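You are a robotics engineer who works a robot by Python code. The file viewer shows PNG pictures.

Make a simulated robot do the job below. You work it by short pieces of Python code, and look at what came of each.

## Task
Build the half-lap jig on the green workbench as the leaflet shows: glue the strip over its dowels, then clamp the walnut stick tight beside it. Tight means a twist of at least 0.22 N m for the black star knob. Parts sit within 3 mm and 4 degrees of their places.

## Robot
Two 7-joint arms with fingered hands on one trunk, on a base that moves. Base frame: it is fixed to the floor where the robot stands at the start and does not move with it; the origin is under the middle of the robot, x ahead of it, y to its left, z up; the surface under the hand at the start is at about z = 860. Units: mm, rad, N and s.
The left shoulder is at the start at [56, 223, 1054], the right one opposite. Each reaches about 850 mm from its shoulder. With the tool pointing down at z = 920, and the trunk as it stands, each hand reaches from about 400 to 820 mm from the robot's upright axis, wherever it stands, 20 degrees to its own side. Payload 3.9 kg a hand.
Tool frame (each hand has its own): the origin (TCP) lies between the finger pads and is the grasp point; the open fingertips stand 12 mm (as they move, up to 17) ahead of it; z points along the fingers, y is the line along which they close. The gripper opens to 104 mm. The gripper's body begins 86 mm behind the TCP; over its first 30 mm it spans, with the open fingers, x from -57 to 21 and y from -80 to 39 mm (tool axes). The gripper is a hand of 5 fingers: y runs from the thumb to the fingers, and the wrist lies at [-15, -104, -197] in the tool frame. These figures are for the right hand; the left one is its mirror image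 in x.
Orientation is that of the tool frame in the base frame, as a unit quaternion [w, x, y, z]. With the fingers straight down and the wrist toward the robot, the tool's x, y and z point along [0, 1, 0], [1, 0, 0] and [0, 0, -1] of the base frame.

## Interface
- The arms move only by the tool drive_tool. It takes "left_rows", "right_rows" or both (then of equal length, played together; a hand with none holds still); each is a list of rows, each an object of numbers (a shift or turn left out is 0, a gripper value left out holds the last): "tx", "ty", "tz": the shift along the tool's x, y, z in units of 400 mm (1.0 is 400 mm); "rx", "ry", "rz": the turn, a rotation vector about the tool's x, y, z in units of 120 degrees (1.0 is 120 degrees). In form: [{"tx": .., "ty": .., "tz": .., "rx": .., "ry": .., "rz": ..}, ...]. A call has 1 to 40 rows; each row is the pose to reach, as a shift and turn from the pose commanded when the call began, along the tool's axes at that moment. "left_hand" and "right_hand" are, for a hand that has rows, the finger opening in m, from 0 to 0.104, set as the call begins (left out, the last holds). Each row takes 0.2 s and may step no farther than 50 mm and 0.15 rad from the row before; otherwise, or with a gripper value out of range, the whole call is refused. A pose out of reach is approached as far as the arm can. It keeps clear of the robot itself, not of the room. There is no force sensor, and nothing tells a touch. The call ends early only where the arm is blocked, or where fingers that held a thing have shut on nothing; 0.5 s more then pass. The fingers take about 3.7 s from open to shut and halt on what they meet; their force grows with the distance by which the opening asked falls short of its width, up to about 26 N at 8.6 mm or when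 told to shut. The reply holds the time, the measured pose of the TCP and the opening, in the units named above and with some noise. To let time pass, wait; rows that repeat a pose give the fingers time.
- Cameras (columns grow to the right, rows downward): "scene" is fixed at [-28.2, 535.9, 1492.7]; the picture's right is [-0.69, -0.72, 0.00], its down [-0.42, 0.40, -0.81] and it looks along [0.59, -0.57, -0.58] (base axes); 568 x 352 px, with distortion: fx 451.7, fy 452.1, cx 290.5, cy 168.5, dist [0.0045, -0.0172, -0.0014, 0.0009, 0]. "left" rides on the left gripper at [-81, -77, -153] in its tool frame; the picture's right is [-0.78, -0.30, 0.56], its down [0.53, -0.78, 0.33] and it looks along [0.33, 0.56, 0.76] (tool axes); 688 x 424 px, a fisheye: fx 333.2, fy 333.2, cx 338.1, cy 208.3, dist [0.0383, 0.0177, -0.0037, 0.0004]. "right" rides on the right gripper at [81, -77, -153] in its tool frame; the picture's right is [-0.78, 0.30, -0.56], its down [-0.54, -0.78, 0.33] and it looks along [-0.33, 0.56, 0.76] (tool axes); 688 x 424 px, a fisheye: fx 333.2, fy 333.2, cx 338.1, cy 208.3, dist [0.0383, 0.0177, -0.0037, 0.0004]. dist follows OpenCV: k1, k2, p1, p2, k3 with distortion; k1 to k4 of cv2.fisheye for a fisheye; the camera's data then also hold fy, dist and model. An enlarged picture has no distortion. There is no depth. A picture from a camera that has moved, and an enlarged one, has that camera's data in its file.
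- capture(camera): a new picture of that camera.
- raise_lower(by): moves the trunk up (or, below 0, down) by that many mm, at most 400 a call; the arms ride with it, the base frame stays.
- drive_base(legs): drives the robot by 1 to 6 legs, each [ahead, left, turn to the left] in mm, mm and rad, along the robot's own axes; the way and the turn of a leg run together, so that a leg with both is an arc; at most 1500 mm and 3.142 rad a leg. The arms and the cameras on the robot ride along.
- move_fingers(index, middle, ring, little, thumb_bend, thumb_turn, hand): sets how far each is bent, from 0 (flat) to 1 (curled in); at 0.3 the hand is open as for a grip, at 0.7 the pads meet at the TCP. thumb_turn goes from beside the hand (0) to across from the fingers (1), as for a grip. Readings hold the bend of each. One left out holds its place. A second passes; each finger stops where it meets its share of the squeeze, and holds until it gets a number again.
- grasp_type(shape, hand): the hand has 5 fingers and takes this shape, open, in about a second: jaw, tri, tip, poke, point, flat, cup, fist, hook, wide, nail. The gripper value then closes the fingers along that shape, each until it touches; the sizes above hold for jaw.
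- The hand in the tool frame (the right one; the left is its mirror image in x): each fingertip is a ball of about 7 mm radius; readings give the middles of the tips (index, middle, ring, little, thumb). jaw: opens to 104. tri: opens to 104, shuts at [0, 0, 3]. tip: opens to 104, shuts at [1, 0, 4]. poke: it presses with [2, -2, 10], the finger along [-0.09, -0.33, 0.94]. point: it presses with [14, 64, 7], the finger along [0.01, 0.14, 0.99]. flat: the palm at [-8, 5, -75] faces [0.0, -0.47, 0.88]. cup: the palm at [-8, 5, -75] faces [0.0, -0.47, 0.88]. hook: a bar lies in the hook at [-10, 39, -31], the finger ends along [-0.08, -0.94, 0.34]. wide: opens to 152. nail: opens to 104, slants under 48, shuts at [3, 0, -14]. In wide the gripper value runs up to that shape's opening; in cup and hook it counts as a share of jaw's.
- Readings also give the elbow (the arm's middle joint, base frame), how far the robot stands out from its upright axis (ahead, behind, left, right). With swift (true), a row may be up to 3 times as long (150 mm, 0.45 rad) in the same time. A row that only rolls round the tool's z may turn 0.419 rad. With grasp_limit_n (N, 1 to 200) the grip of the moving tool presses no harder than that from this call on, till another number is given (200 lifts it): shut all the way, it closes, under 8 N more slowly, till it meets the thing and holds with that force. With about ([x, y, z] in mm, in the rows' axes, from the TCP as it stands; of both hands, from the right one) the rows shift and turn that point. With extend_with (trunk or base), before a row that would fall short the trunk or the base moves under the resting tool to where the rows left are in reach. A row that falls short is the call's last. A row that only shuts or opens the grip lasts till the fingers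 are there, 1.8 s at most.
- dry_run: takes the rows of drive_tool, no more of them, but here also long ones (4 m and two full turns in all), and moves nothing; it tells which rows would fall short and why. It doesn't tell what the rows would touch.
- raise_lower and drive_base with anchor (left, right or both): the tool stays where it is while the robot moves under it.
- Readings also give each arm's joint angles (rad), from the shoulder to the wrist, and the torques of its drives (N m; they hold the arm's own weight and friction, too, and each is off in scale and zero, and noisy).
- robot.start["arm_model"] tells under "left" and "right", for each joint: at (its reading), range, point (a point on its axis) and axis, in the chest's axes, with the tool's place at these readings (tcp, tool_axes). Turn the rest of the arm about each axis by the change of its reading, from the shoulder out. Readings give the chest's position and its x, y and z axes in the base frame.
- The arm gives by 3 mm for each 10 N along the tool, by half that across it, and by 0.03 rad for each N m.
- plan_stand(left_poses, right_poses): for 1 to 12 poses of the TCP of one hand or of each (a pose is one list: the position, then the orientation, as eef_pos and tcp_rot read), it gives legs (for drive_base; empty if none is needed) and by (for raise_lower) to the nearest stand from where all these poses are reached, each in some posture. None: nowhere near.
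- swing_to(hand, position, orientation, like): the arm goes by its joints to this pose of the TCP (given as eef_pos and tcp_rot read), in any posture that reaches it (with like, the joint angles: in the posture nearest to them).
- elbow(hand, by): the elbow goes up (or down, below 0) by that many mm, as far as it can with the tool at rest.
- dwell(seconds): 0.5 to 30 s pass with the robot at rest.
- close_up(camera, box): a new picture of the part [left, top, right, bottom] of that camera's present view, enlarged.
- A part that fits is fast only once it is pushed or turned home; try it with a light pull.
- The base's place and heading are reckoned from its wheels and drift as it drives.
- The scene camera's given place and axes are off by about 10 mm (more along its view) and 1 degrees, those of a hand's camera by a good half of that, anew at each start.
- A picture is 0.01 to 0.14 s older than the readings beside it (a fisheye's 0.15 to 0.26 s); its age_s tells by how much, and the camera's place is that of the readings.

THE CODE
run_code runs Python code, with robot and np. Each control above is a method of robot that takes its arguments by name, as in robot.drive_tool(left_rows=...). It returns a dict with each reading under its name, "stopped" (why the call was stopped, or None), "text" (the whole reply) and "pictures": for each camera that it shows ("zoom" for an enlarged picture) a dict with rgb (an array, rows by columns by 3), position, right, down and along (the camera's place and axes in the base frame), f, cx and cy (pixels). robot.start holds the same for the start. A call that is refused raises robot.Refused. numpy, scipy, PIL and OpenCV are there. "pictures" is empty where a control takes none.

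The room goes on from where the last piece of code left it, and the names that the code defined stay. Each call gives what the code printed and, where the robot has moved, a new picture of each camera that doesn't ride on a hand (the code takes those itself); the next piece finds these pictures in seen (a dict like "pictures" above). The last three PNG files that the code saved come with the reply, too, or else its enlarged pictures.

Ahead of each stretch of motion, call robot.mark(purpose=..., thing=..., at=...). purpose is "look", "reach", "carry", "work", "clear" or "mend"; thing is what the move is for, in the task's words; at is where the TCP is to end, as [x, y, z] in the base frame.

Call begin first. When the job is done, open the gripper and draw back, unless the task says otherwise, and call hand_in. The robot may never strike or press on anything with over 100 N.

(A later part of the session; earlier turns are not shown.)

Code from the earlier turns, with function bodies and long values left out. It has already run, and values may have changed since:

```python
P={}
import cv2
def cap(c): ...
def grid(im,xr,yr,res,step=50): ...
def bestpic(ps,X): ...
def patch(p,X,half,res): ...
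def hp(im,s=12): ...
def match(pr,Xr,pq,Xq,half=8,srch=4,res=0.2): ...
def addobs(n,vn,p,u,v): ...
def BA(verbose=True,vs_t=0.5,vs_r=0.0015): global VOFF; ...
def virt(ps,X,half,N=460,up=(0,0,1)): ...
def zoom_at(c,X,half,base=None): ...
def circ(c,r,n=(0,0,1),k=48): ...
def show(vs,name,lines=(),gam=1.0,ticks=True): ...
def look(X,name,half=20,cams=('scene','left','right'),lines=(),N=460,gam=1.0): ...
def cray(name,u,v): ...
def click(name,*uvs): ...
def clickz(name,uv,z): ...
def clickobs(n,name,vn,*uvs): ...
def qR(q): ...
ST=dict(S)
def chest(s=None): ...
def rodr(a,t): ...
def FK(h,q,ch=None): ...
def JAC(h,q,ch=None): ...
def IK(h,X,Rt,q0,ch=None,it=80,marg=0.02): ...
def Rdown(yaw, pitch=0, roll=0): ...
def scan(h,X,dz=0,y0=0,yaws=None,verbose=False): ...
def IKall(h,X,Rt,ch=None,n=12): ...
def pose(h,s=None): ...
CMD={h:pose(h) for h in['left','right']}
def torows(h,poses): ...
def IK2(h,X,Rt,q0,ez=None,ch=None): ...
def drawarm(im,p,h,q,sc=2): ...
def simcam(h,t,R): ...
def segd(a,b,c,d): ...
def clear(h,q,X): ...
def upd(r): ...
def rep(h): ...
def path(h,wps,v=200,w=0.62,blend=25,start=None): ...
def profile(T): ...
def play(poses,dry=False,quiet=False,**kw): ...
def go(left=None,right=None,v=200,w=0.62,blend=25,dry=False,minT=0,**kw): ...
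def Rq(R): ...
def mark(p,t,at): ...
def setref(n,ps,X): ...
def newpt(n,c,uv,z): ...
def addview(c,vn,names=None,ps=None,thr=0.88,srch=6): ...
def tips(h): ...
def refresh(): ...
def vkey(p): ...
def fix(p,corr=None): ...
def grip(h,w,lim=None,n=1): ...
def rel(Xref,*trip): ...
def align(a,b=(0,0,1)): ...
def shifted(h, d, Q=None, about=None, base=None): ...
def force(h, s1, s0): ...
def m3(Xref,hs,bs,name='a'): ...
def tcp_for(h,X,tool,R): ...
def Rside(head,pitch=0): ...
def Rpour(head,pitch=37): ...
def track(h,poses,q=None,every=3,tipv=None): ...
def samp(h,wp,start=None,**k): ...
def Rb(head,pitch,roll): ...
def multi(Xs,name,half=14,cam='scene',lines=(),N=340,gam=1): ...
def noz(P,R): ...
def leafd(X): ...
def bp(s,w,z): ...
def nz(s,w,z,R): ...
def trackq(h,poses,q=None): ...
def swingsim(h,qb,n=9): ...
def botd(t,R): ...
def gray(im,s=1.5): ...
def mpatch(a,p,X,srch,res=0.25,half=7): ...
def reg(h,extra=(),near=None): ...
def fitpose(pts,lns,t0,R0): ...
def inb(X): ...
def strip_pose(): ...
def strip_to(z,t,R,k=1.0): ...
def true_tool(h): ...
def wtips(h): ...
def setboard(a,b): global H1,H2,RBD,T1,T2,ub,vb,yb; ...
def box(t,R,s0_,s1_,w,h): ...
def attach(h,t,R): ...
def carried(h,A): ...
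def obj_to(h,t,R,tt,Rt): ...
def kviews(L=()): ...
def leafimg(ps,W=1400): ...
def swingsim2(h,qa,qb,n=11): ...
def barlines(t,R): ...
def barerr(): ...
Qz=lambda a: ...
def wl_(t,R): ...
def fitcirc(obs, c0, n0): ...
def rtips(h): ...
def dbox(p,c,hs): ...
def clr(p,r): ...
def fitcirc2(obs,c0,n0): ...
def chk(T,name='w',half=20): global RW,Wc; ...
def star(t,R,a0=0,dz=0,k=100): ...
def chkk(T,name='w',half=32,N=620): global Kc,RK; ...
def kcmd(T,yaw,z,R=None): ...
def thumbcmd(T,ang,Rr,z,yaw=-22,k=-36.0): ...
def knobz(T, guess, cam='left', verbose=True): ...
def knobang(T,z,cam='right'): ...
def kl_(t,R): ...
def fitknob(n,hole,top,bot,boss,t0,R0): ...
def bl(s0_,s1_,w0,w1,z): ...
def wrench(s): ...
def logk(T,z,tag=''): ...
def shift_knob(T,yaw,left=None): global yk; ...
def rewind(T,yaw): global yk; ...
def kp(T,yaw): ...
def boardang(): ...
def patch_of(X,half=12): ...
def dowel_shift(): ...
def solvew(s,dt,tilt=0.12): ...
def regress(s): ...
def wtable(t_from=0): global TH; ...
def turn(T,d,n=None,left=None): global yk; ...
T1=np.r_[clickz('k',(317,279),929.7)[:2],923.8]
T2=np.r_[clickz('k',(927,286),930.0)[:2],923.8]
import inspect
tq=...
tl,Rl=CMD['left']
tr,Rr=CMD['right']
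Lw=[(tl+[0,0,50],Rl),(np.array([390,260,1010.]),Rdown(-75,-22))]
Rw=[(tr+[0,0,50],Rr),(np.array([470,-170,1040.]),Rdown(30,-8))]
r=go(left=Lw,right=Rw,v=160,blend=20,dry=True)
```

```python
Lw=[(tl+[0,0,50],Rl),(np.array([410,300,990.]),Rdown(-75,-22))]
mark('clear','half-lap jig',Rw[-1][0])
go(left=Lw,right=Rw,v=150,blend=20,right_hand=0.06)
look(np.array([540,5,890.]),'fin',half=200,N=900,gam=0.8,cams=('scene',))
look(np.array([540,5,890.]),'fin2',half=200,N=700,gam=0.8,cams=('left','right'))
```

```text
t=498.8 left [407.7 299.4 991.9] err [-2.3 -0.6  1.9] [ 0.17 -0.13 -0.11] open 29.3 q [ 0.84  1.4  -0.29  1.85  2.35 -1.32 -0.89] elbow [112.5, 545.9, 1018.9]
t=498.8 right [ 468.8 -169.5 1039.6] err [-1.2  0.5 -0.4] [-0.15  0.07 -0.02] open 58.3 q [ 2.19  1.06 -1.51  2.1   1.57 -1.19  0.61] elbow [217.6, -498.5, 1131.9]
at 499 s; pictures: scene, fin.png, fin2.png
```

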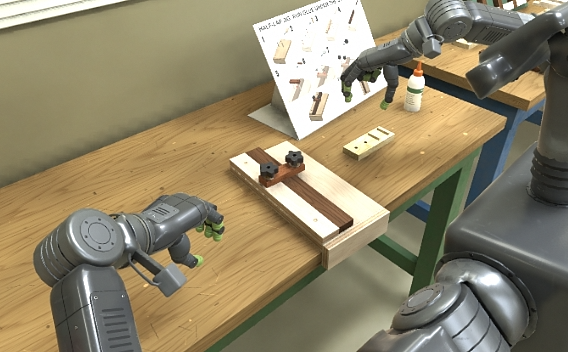

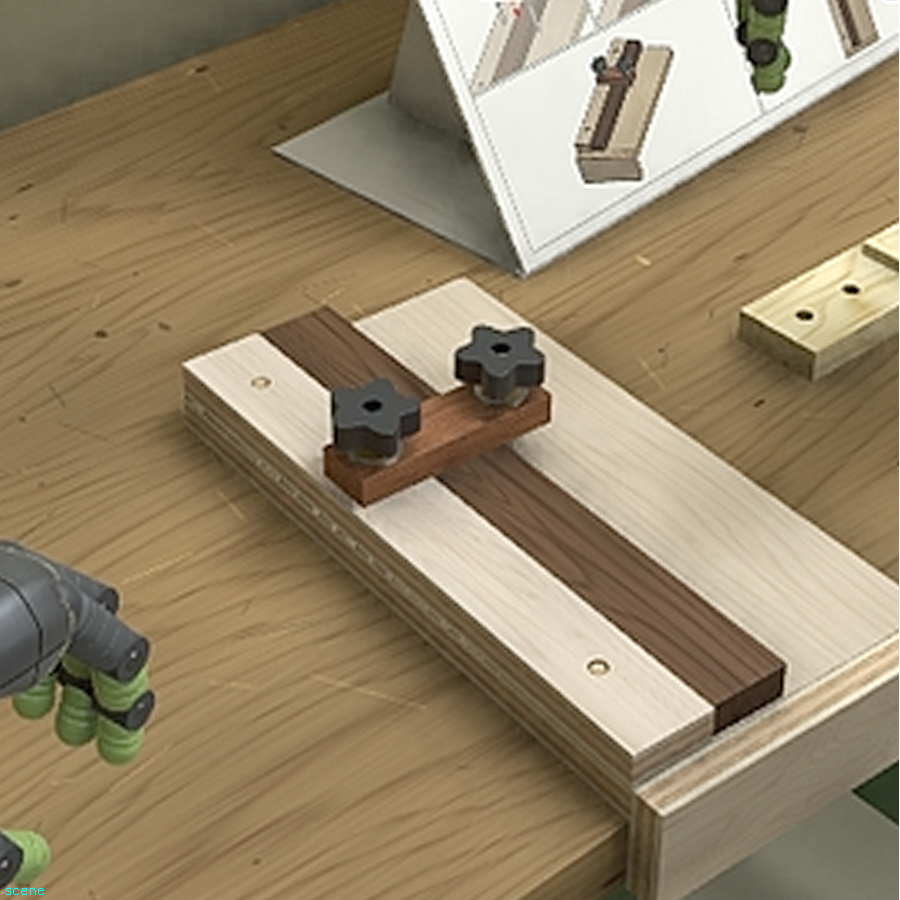

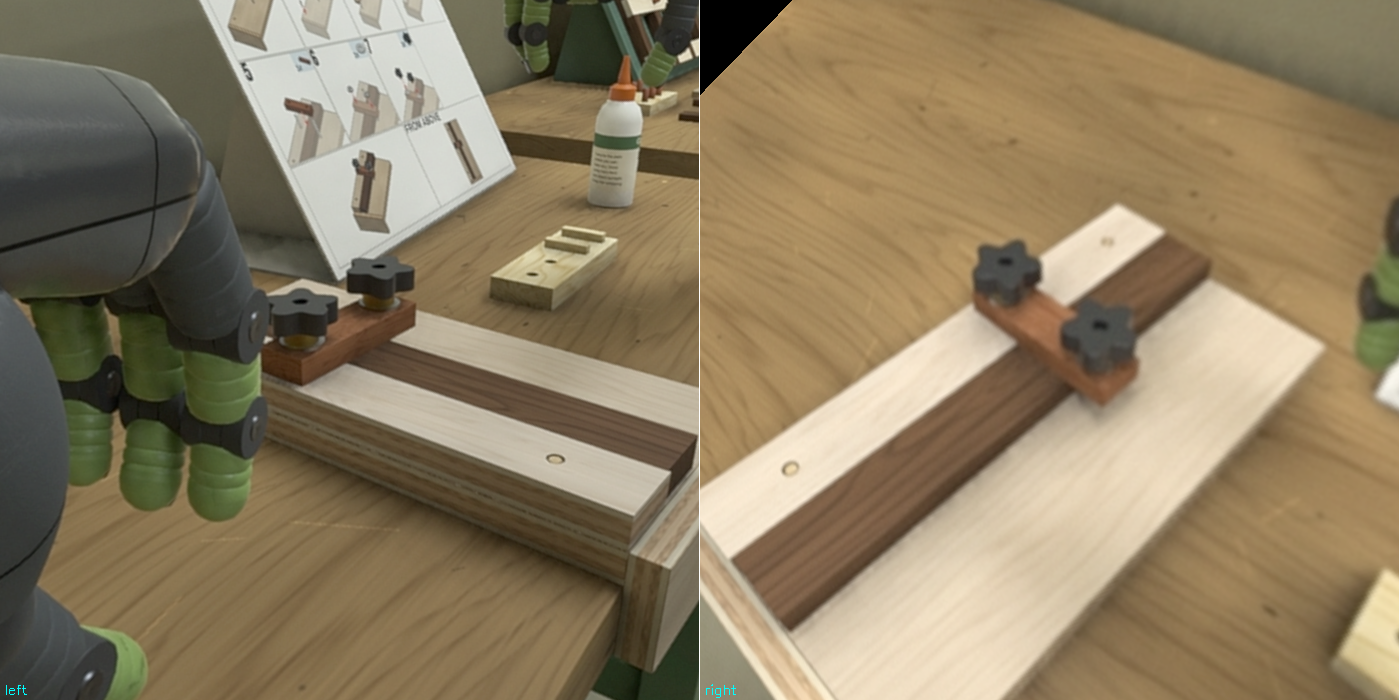

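```python
u=np.array([np.cos(np.radians(-6)),np.sin(np.radians(-6)),0]); 
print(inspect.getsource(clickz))
P={k:clickz('fin',*uv,z) for k,(uv,z) in dict(fl=((182,363),889.6),fs=((259,333),889.6),nl=((635,756),889.6),ns=((714,708),889.6)).items()}
print(P)
look(P['fs'],'e1',half=45,N=520,gam=0.8)
look(P['ns'],'e2',half=45,N=520,gam=0.8)
look((T1+T2)/2+[0,0,-15],'e3',half=65,N=600,gam=0.7)
```

```text
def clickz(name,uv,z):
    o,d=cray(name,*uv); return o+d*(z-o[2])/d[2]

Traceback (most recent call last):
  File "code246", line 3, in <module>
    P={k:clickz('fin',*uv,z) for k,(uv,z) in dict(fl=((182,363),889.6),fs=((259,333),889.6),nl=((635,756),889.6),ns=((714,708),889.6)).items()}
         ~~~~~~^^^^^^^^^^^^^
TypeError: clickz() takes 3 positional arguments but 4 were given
at 499 s; pictures: none, as the robot has not moved
```

```python
PP={k:clickz('fin',uv,z).round(1) for k,(uv,z) in dict(fl=((182,363),889.6),fs=((259,333),889.6),nl=((635,756),889.6),ns=((714,708),889.6)).items()}
print(PP); d=PP['fl']-PP['nl']; print(np.degrees(np.arctan2(d[1],d[0])),np.linalg.norm(d))
look(PP['fs'],'e1',half=45,N=520,gam=0.8)
look(PP['ns'],'e2',half=55,N=520,gam=0.8)
_=look((T1+T2)/2+[0,0,-15],'e3',half=65,N=600,gam=0.7)
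```

```text
{'fl': array([675.3,  49.6, 889.6]), 'fs': array([669.4,   7.6, 889.6]), 'nl': array([355.5,  84.3, 889.6]), 'ns': array([351.9,  43.3, 889.6])}
-6.192669552643227 321.6770585540722
at 499 s; pictures: e1.png, e2.png, e3.png
```

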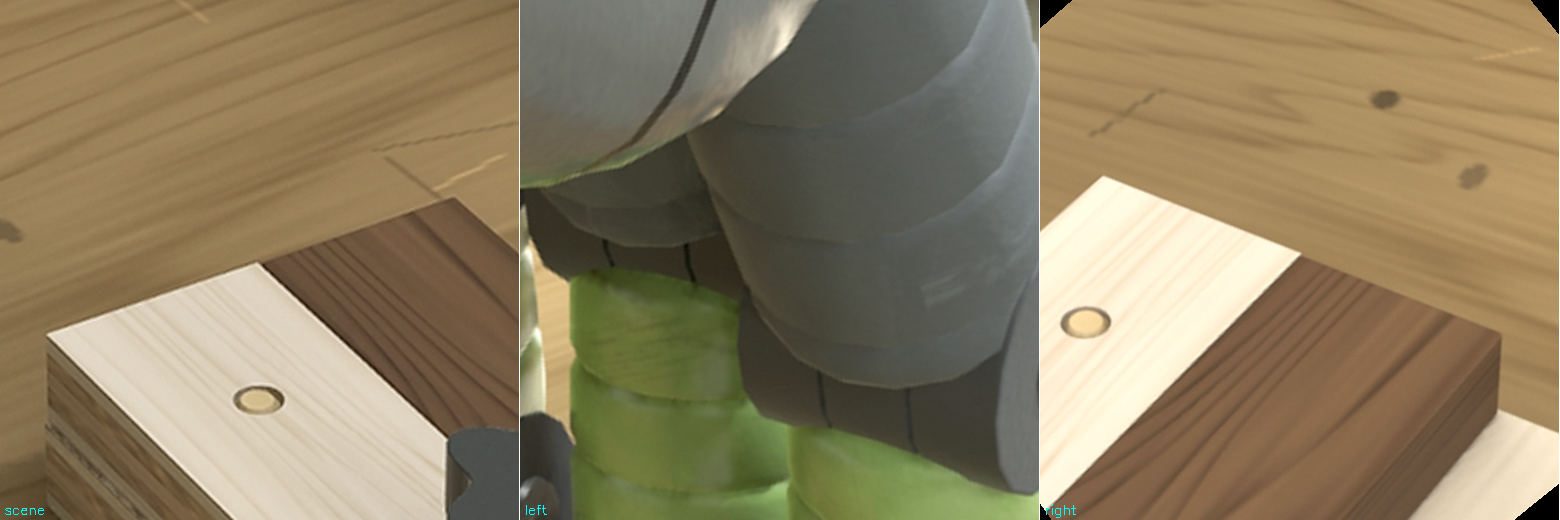

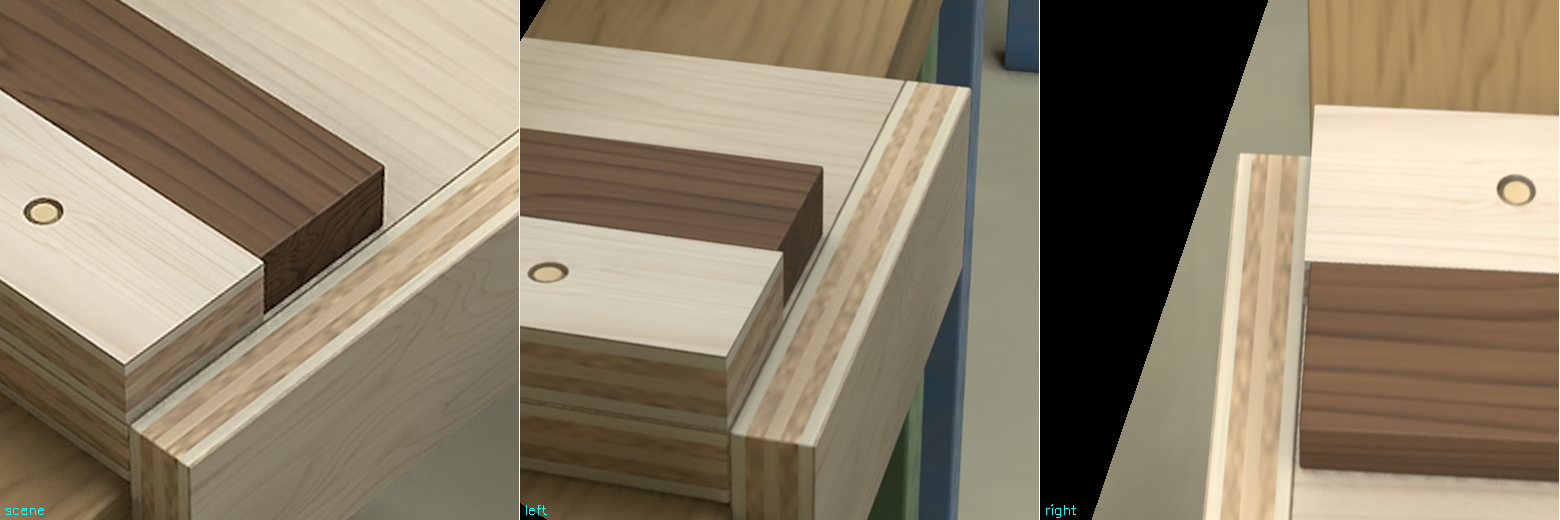

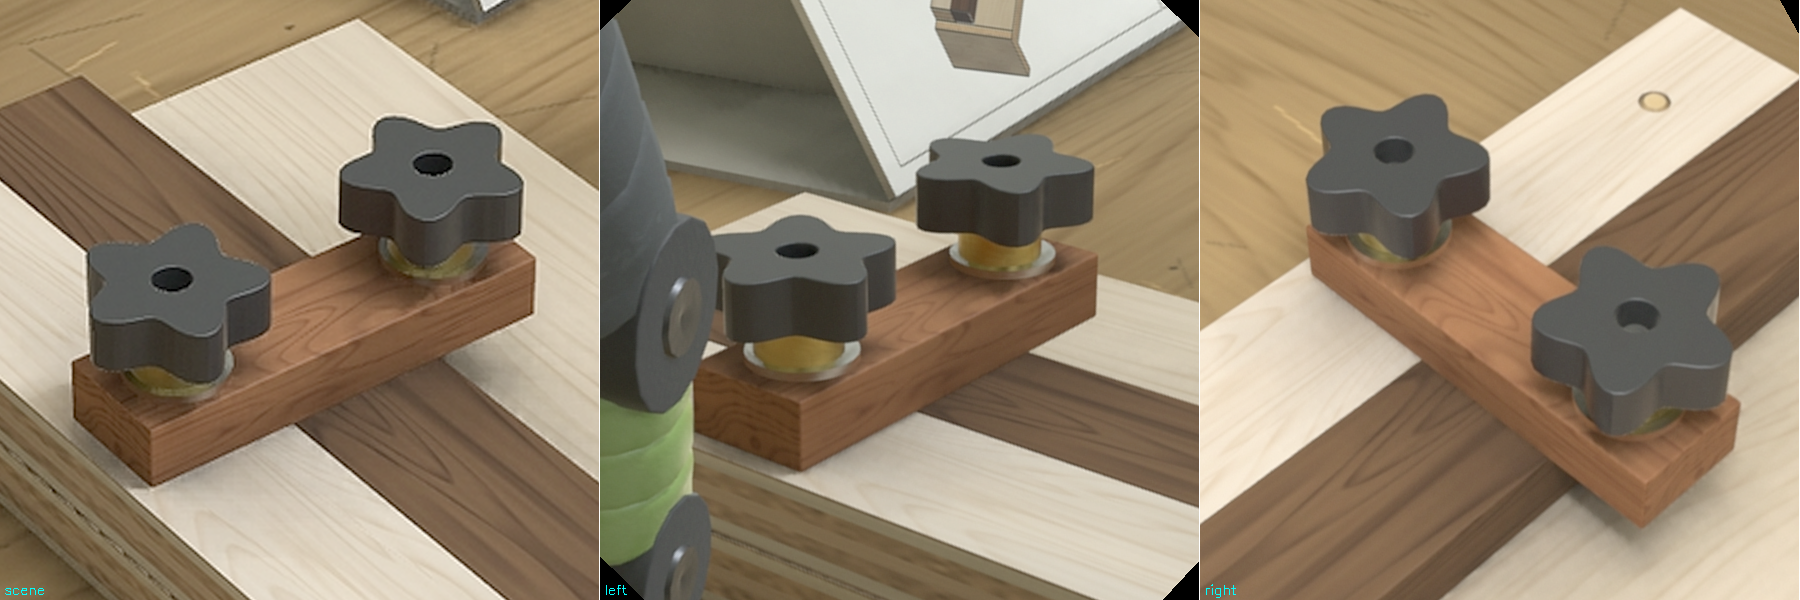

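```python
a=robot.start['pictures']['scene']['rgb']; b=robot.capture(camera='scene')['pictures']['scene']['rgb']
cr=lambda x:cv2.resize(np.asarray(x)[0:290,210:460],None,fx=3.4,fy=3.4,interpolation=cv2.INTER_CUBIC)
from PIL import Image
Image.fromarray(np.hstack([cr(a),((cr(a).astype(int)+cr(b))//2).astype(np.uint8)])).save('cmp.png')
print({k:np.round(inb(v),1) for k,v in PP.items()})
```

```text
{'fl': array([276.4,  10.3,  18. ]), 'fs': array([273.1, -32. ,  18. ]), 'nl': array([-45. ,  25.2,  18. ]), 'ns': array([-46. , -15.9,  18. ])}
at 499 s; pictures: cmp.png
```

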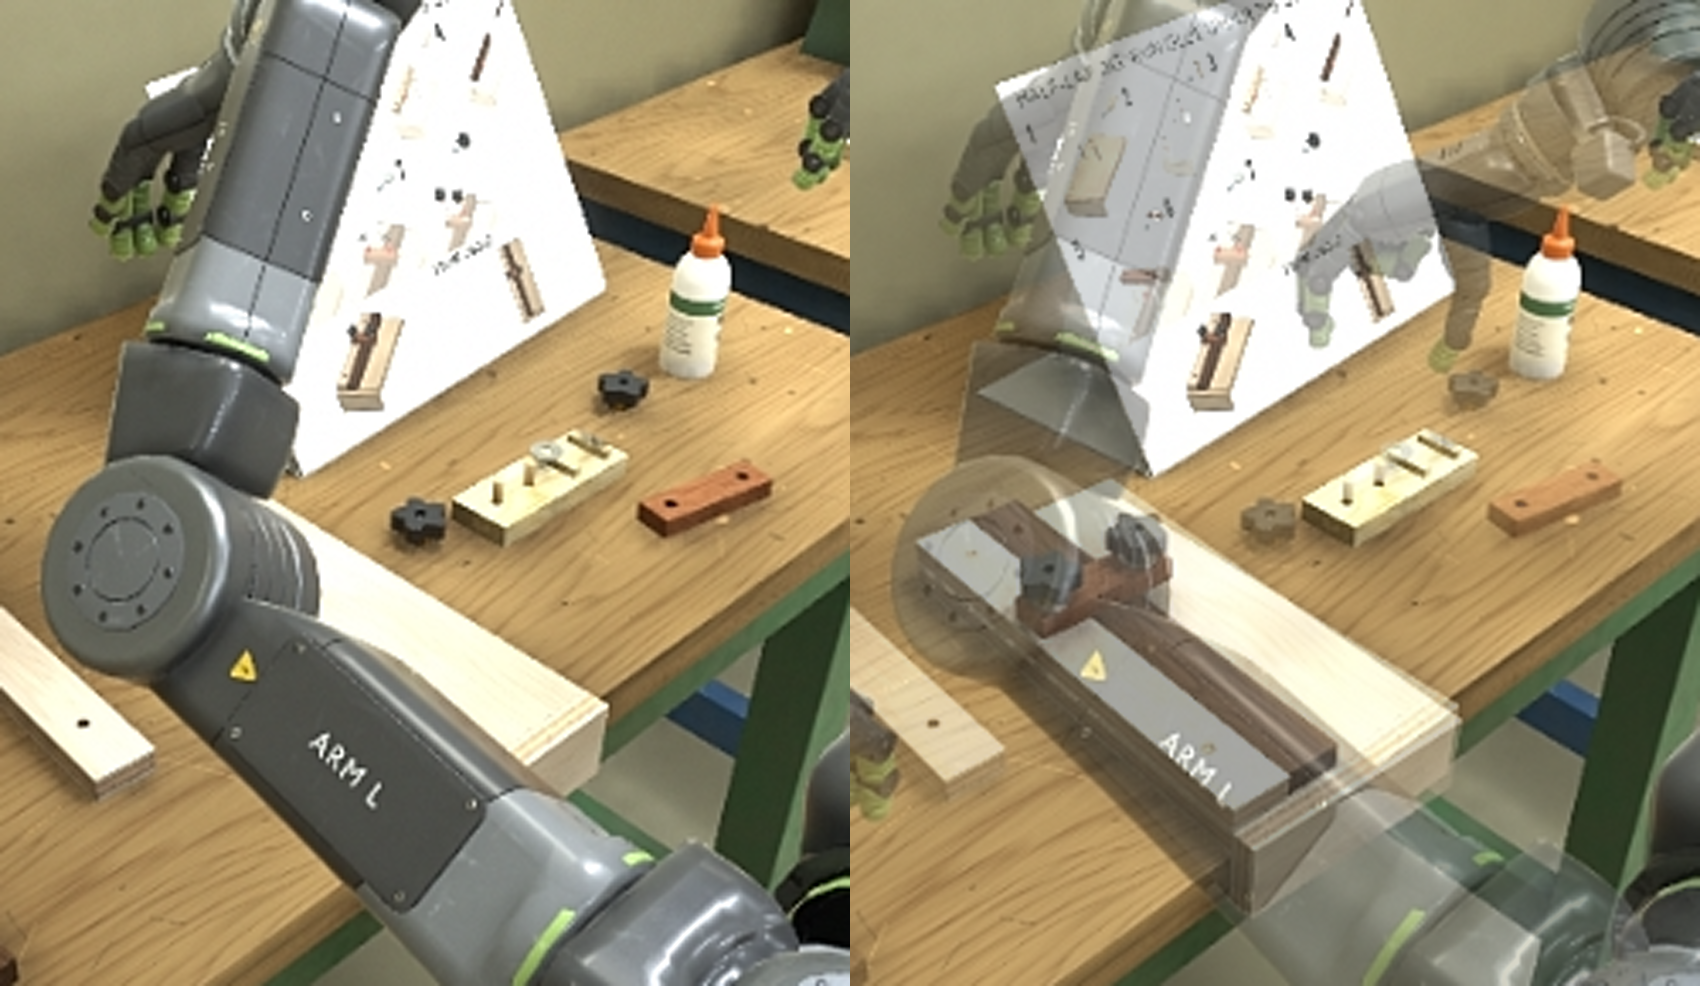

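```python
X=np.array([330,-60,871.6])
c0=lambda x:cv2.resize(np.asarray(x)[130:240,285:400],None,fx=7,fy=7,interpolation=cv2.INTER_CUBIC)
Image.fromarray(np.hstack([c0(a),c0(b)])).save('cmp2.png')
```

```text
at 499 s; pictures: cmp2.png
```

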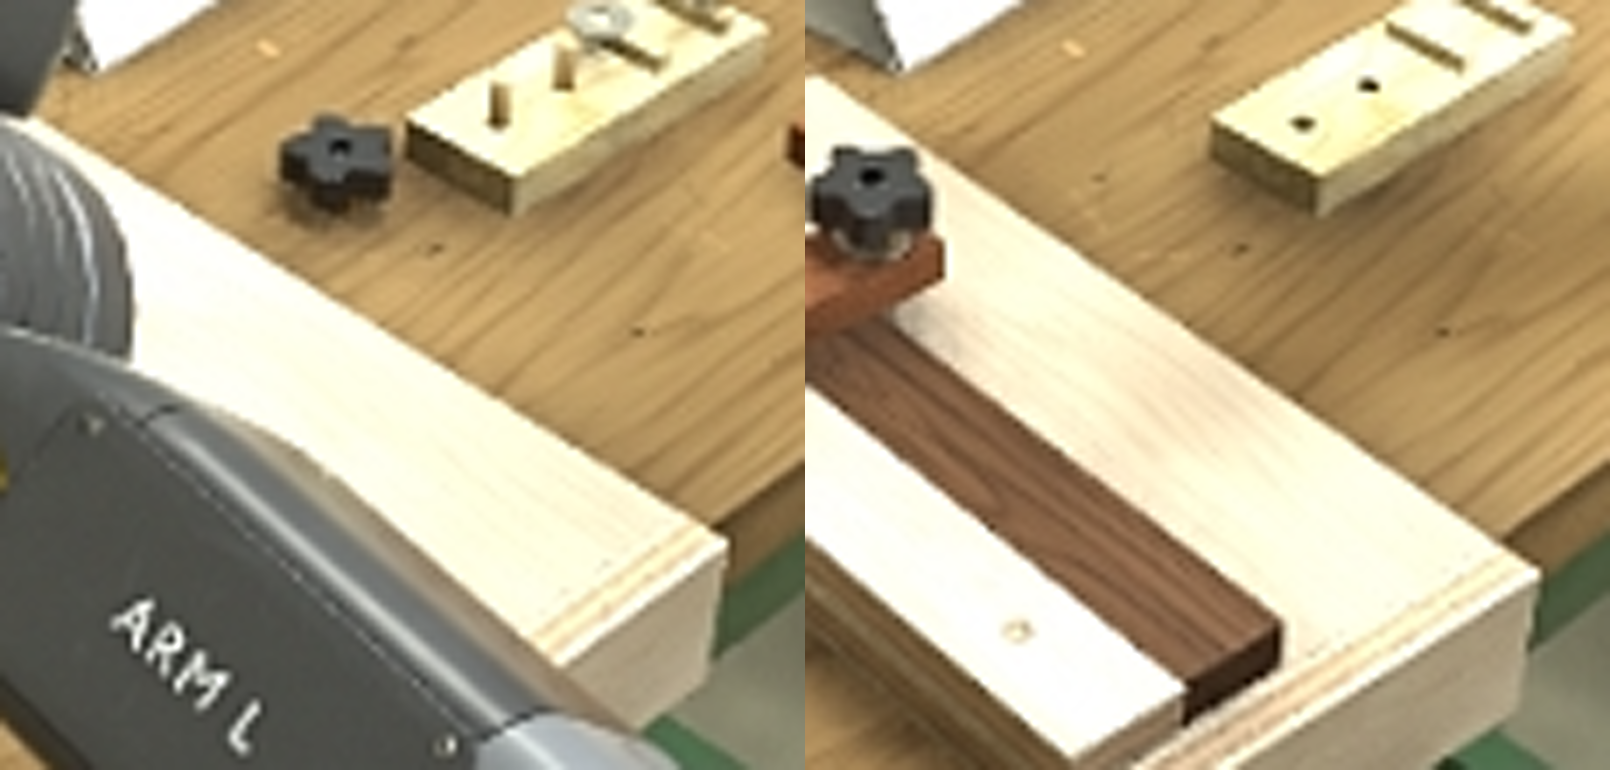

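```python
p=cap('scene')
def bk(u,v,z=871.6):
    u=u/7+285-0.5; v=v/7+130-0.5
    d=np.array(p['along'])+np.array(p['right'])*(u-p['cx'])/p['f']+np.array(p['down'])*(v-p['cy'])/p['f']; o=np.array(p['position']); return o+d*(z-o[2])/d[2]
for nm,c,e in(('start',(727,543),(40,123)),('now',(734,574),(5,75))):
    c=bk(*c); e=bk(*e); d=(e-c)/np.linalg.norm(e-c); n=np.array([-d[1],d[0],0]); print(nm,c.round(1),np.degrees(np.arctan2(d[1],d[0])).round(1),'centre',(c+d*178+n*80).round(1))
_=look(np.array([690,-370,975.]),'leaf',half=230,N=900,gam=1.0,cams=('scene','left'))
```

```text
start [330.5 -90.1 871.6] -2.3 centre [511.6 -17.4 871.6]
now [321.2 -80.4 871.6] -5.8 centre [506.3 -18.8 871.6]
at 499 s; pictures: leaf.png
```

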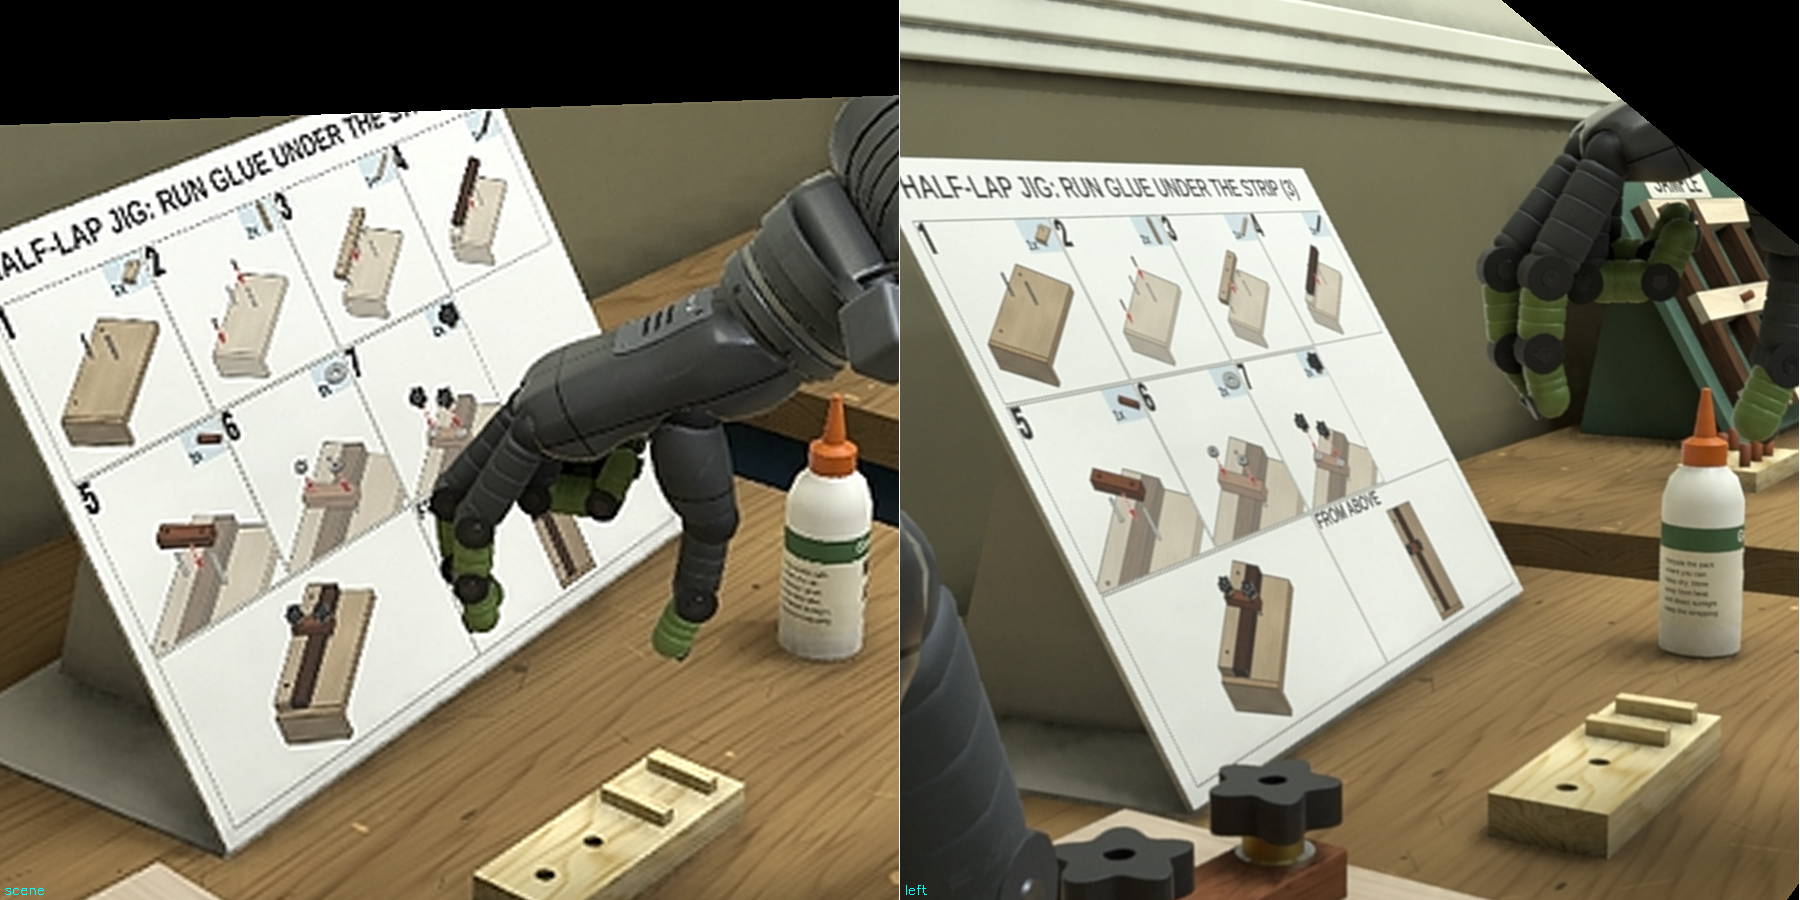

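Request:
hand_in()

```text
Handed in.
```

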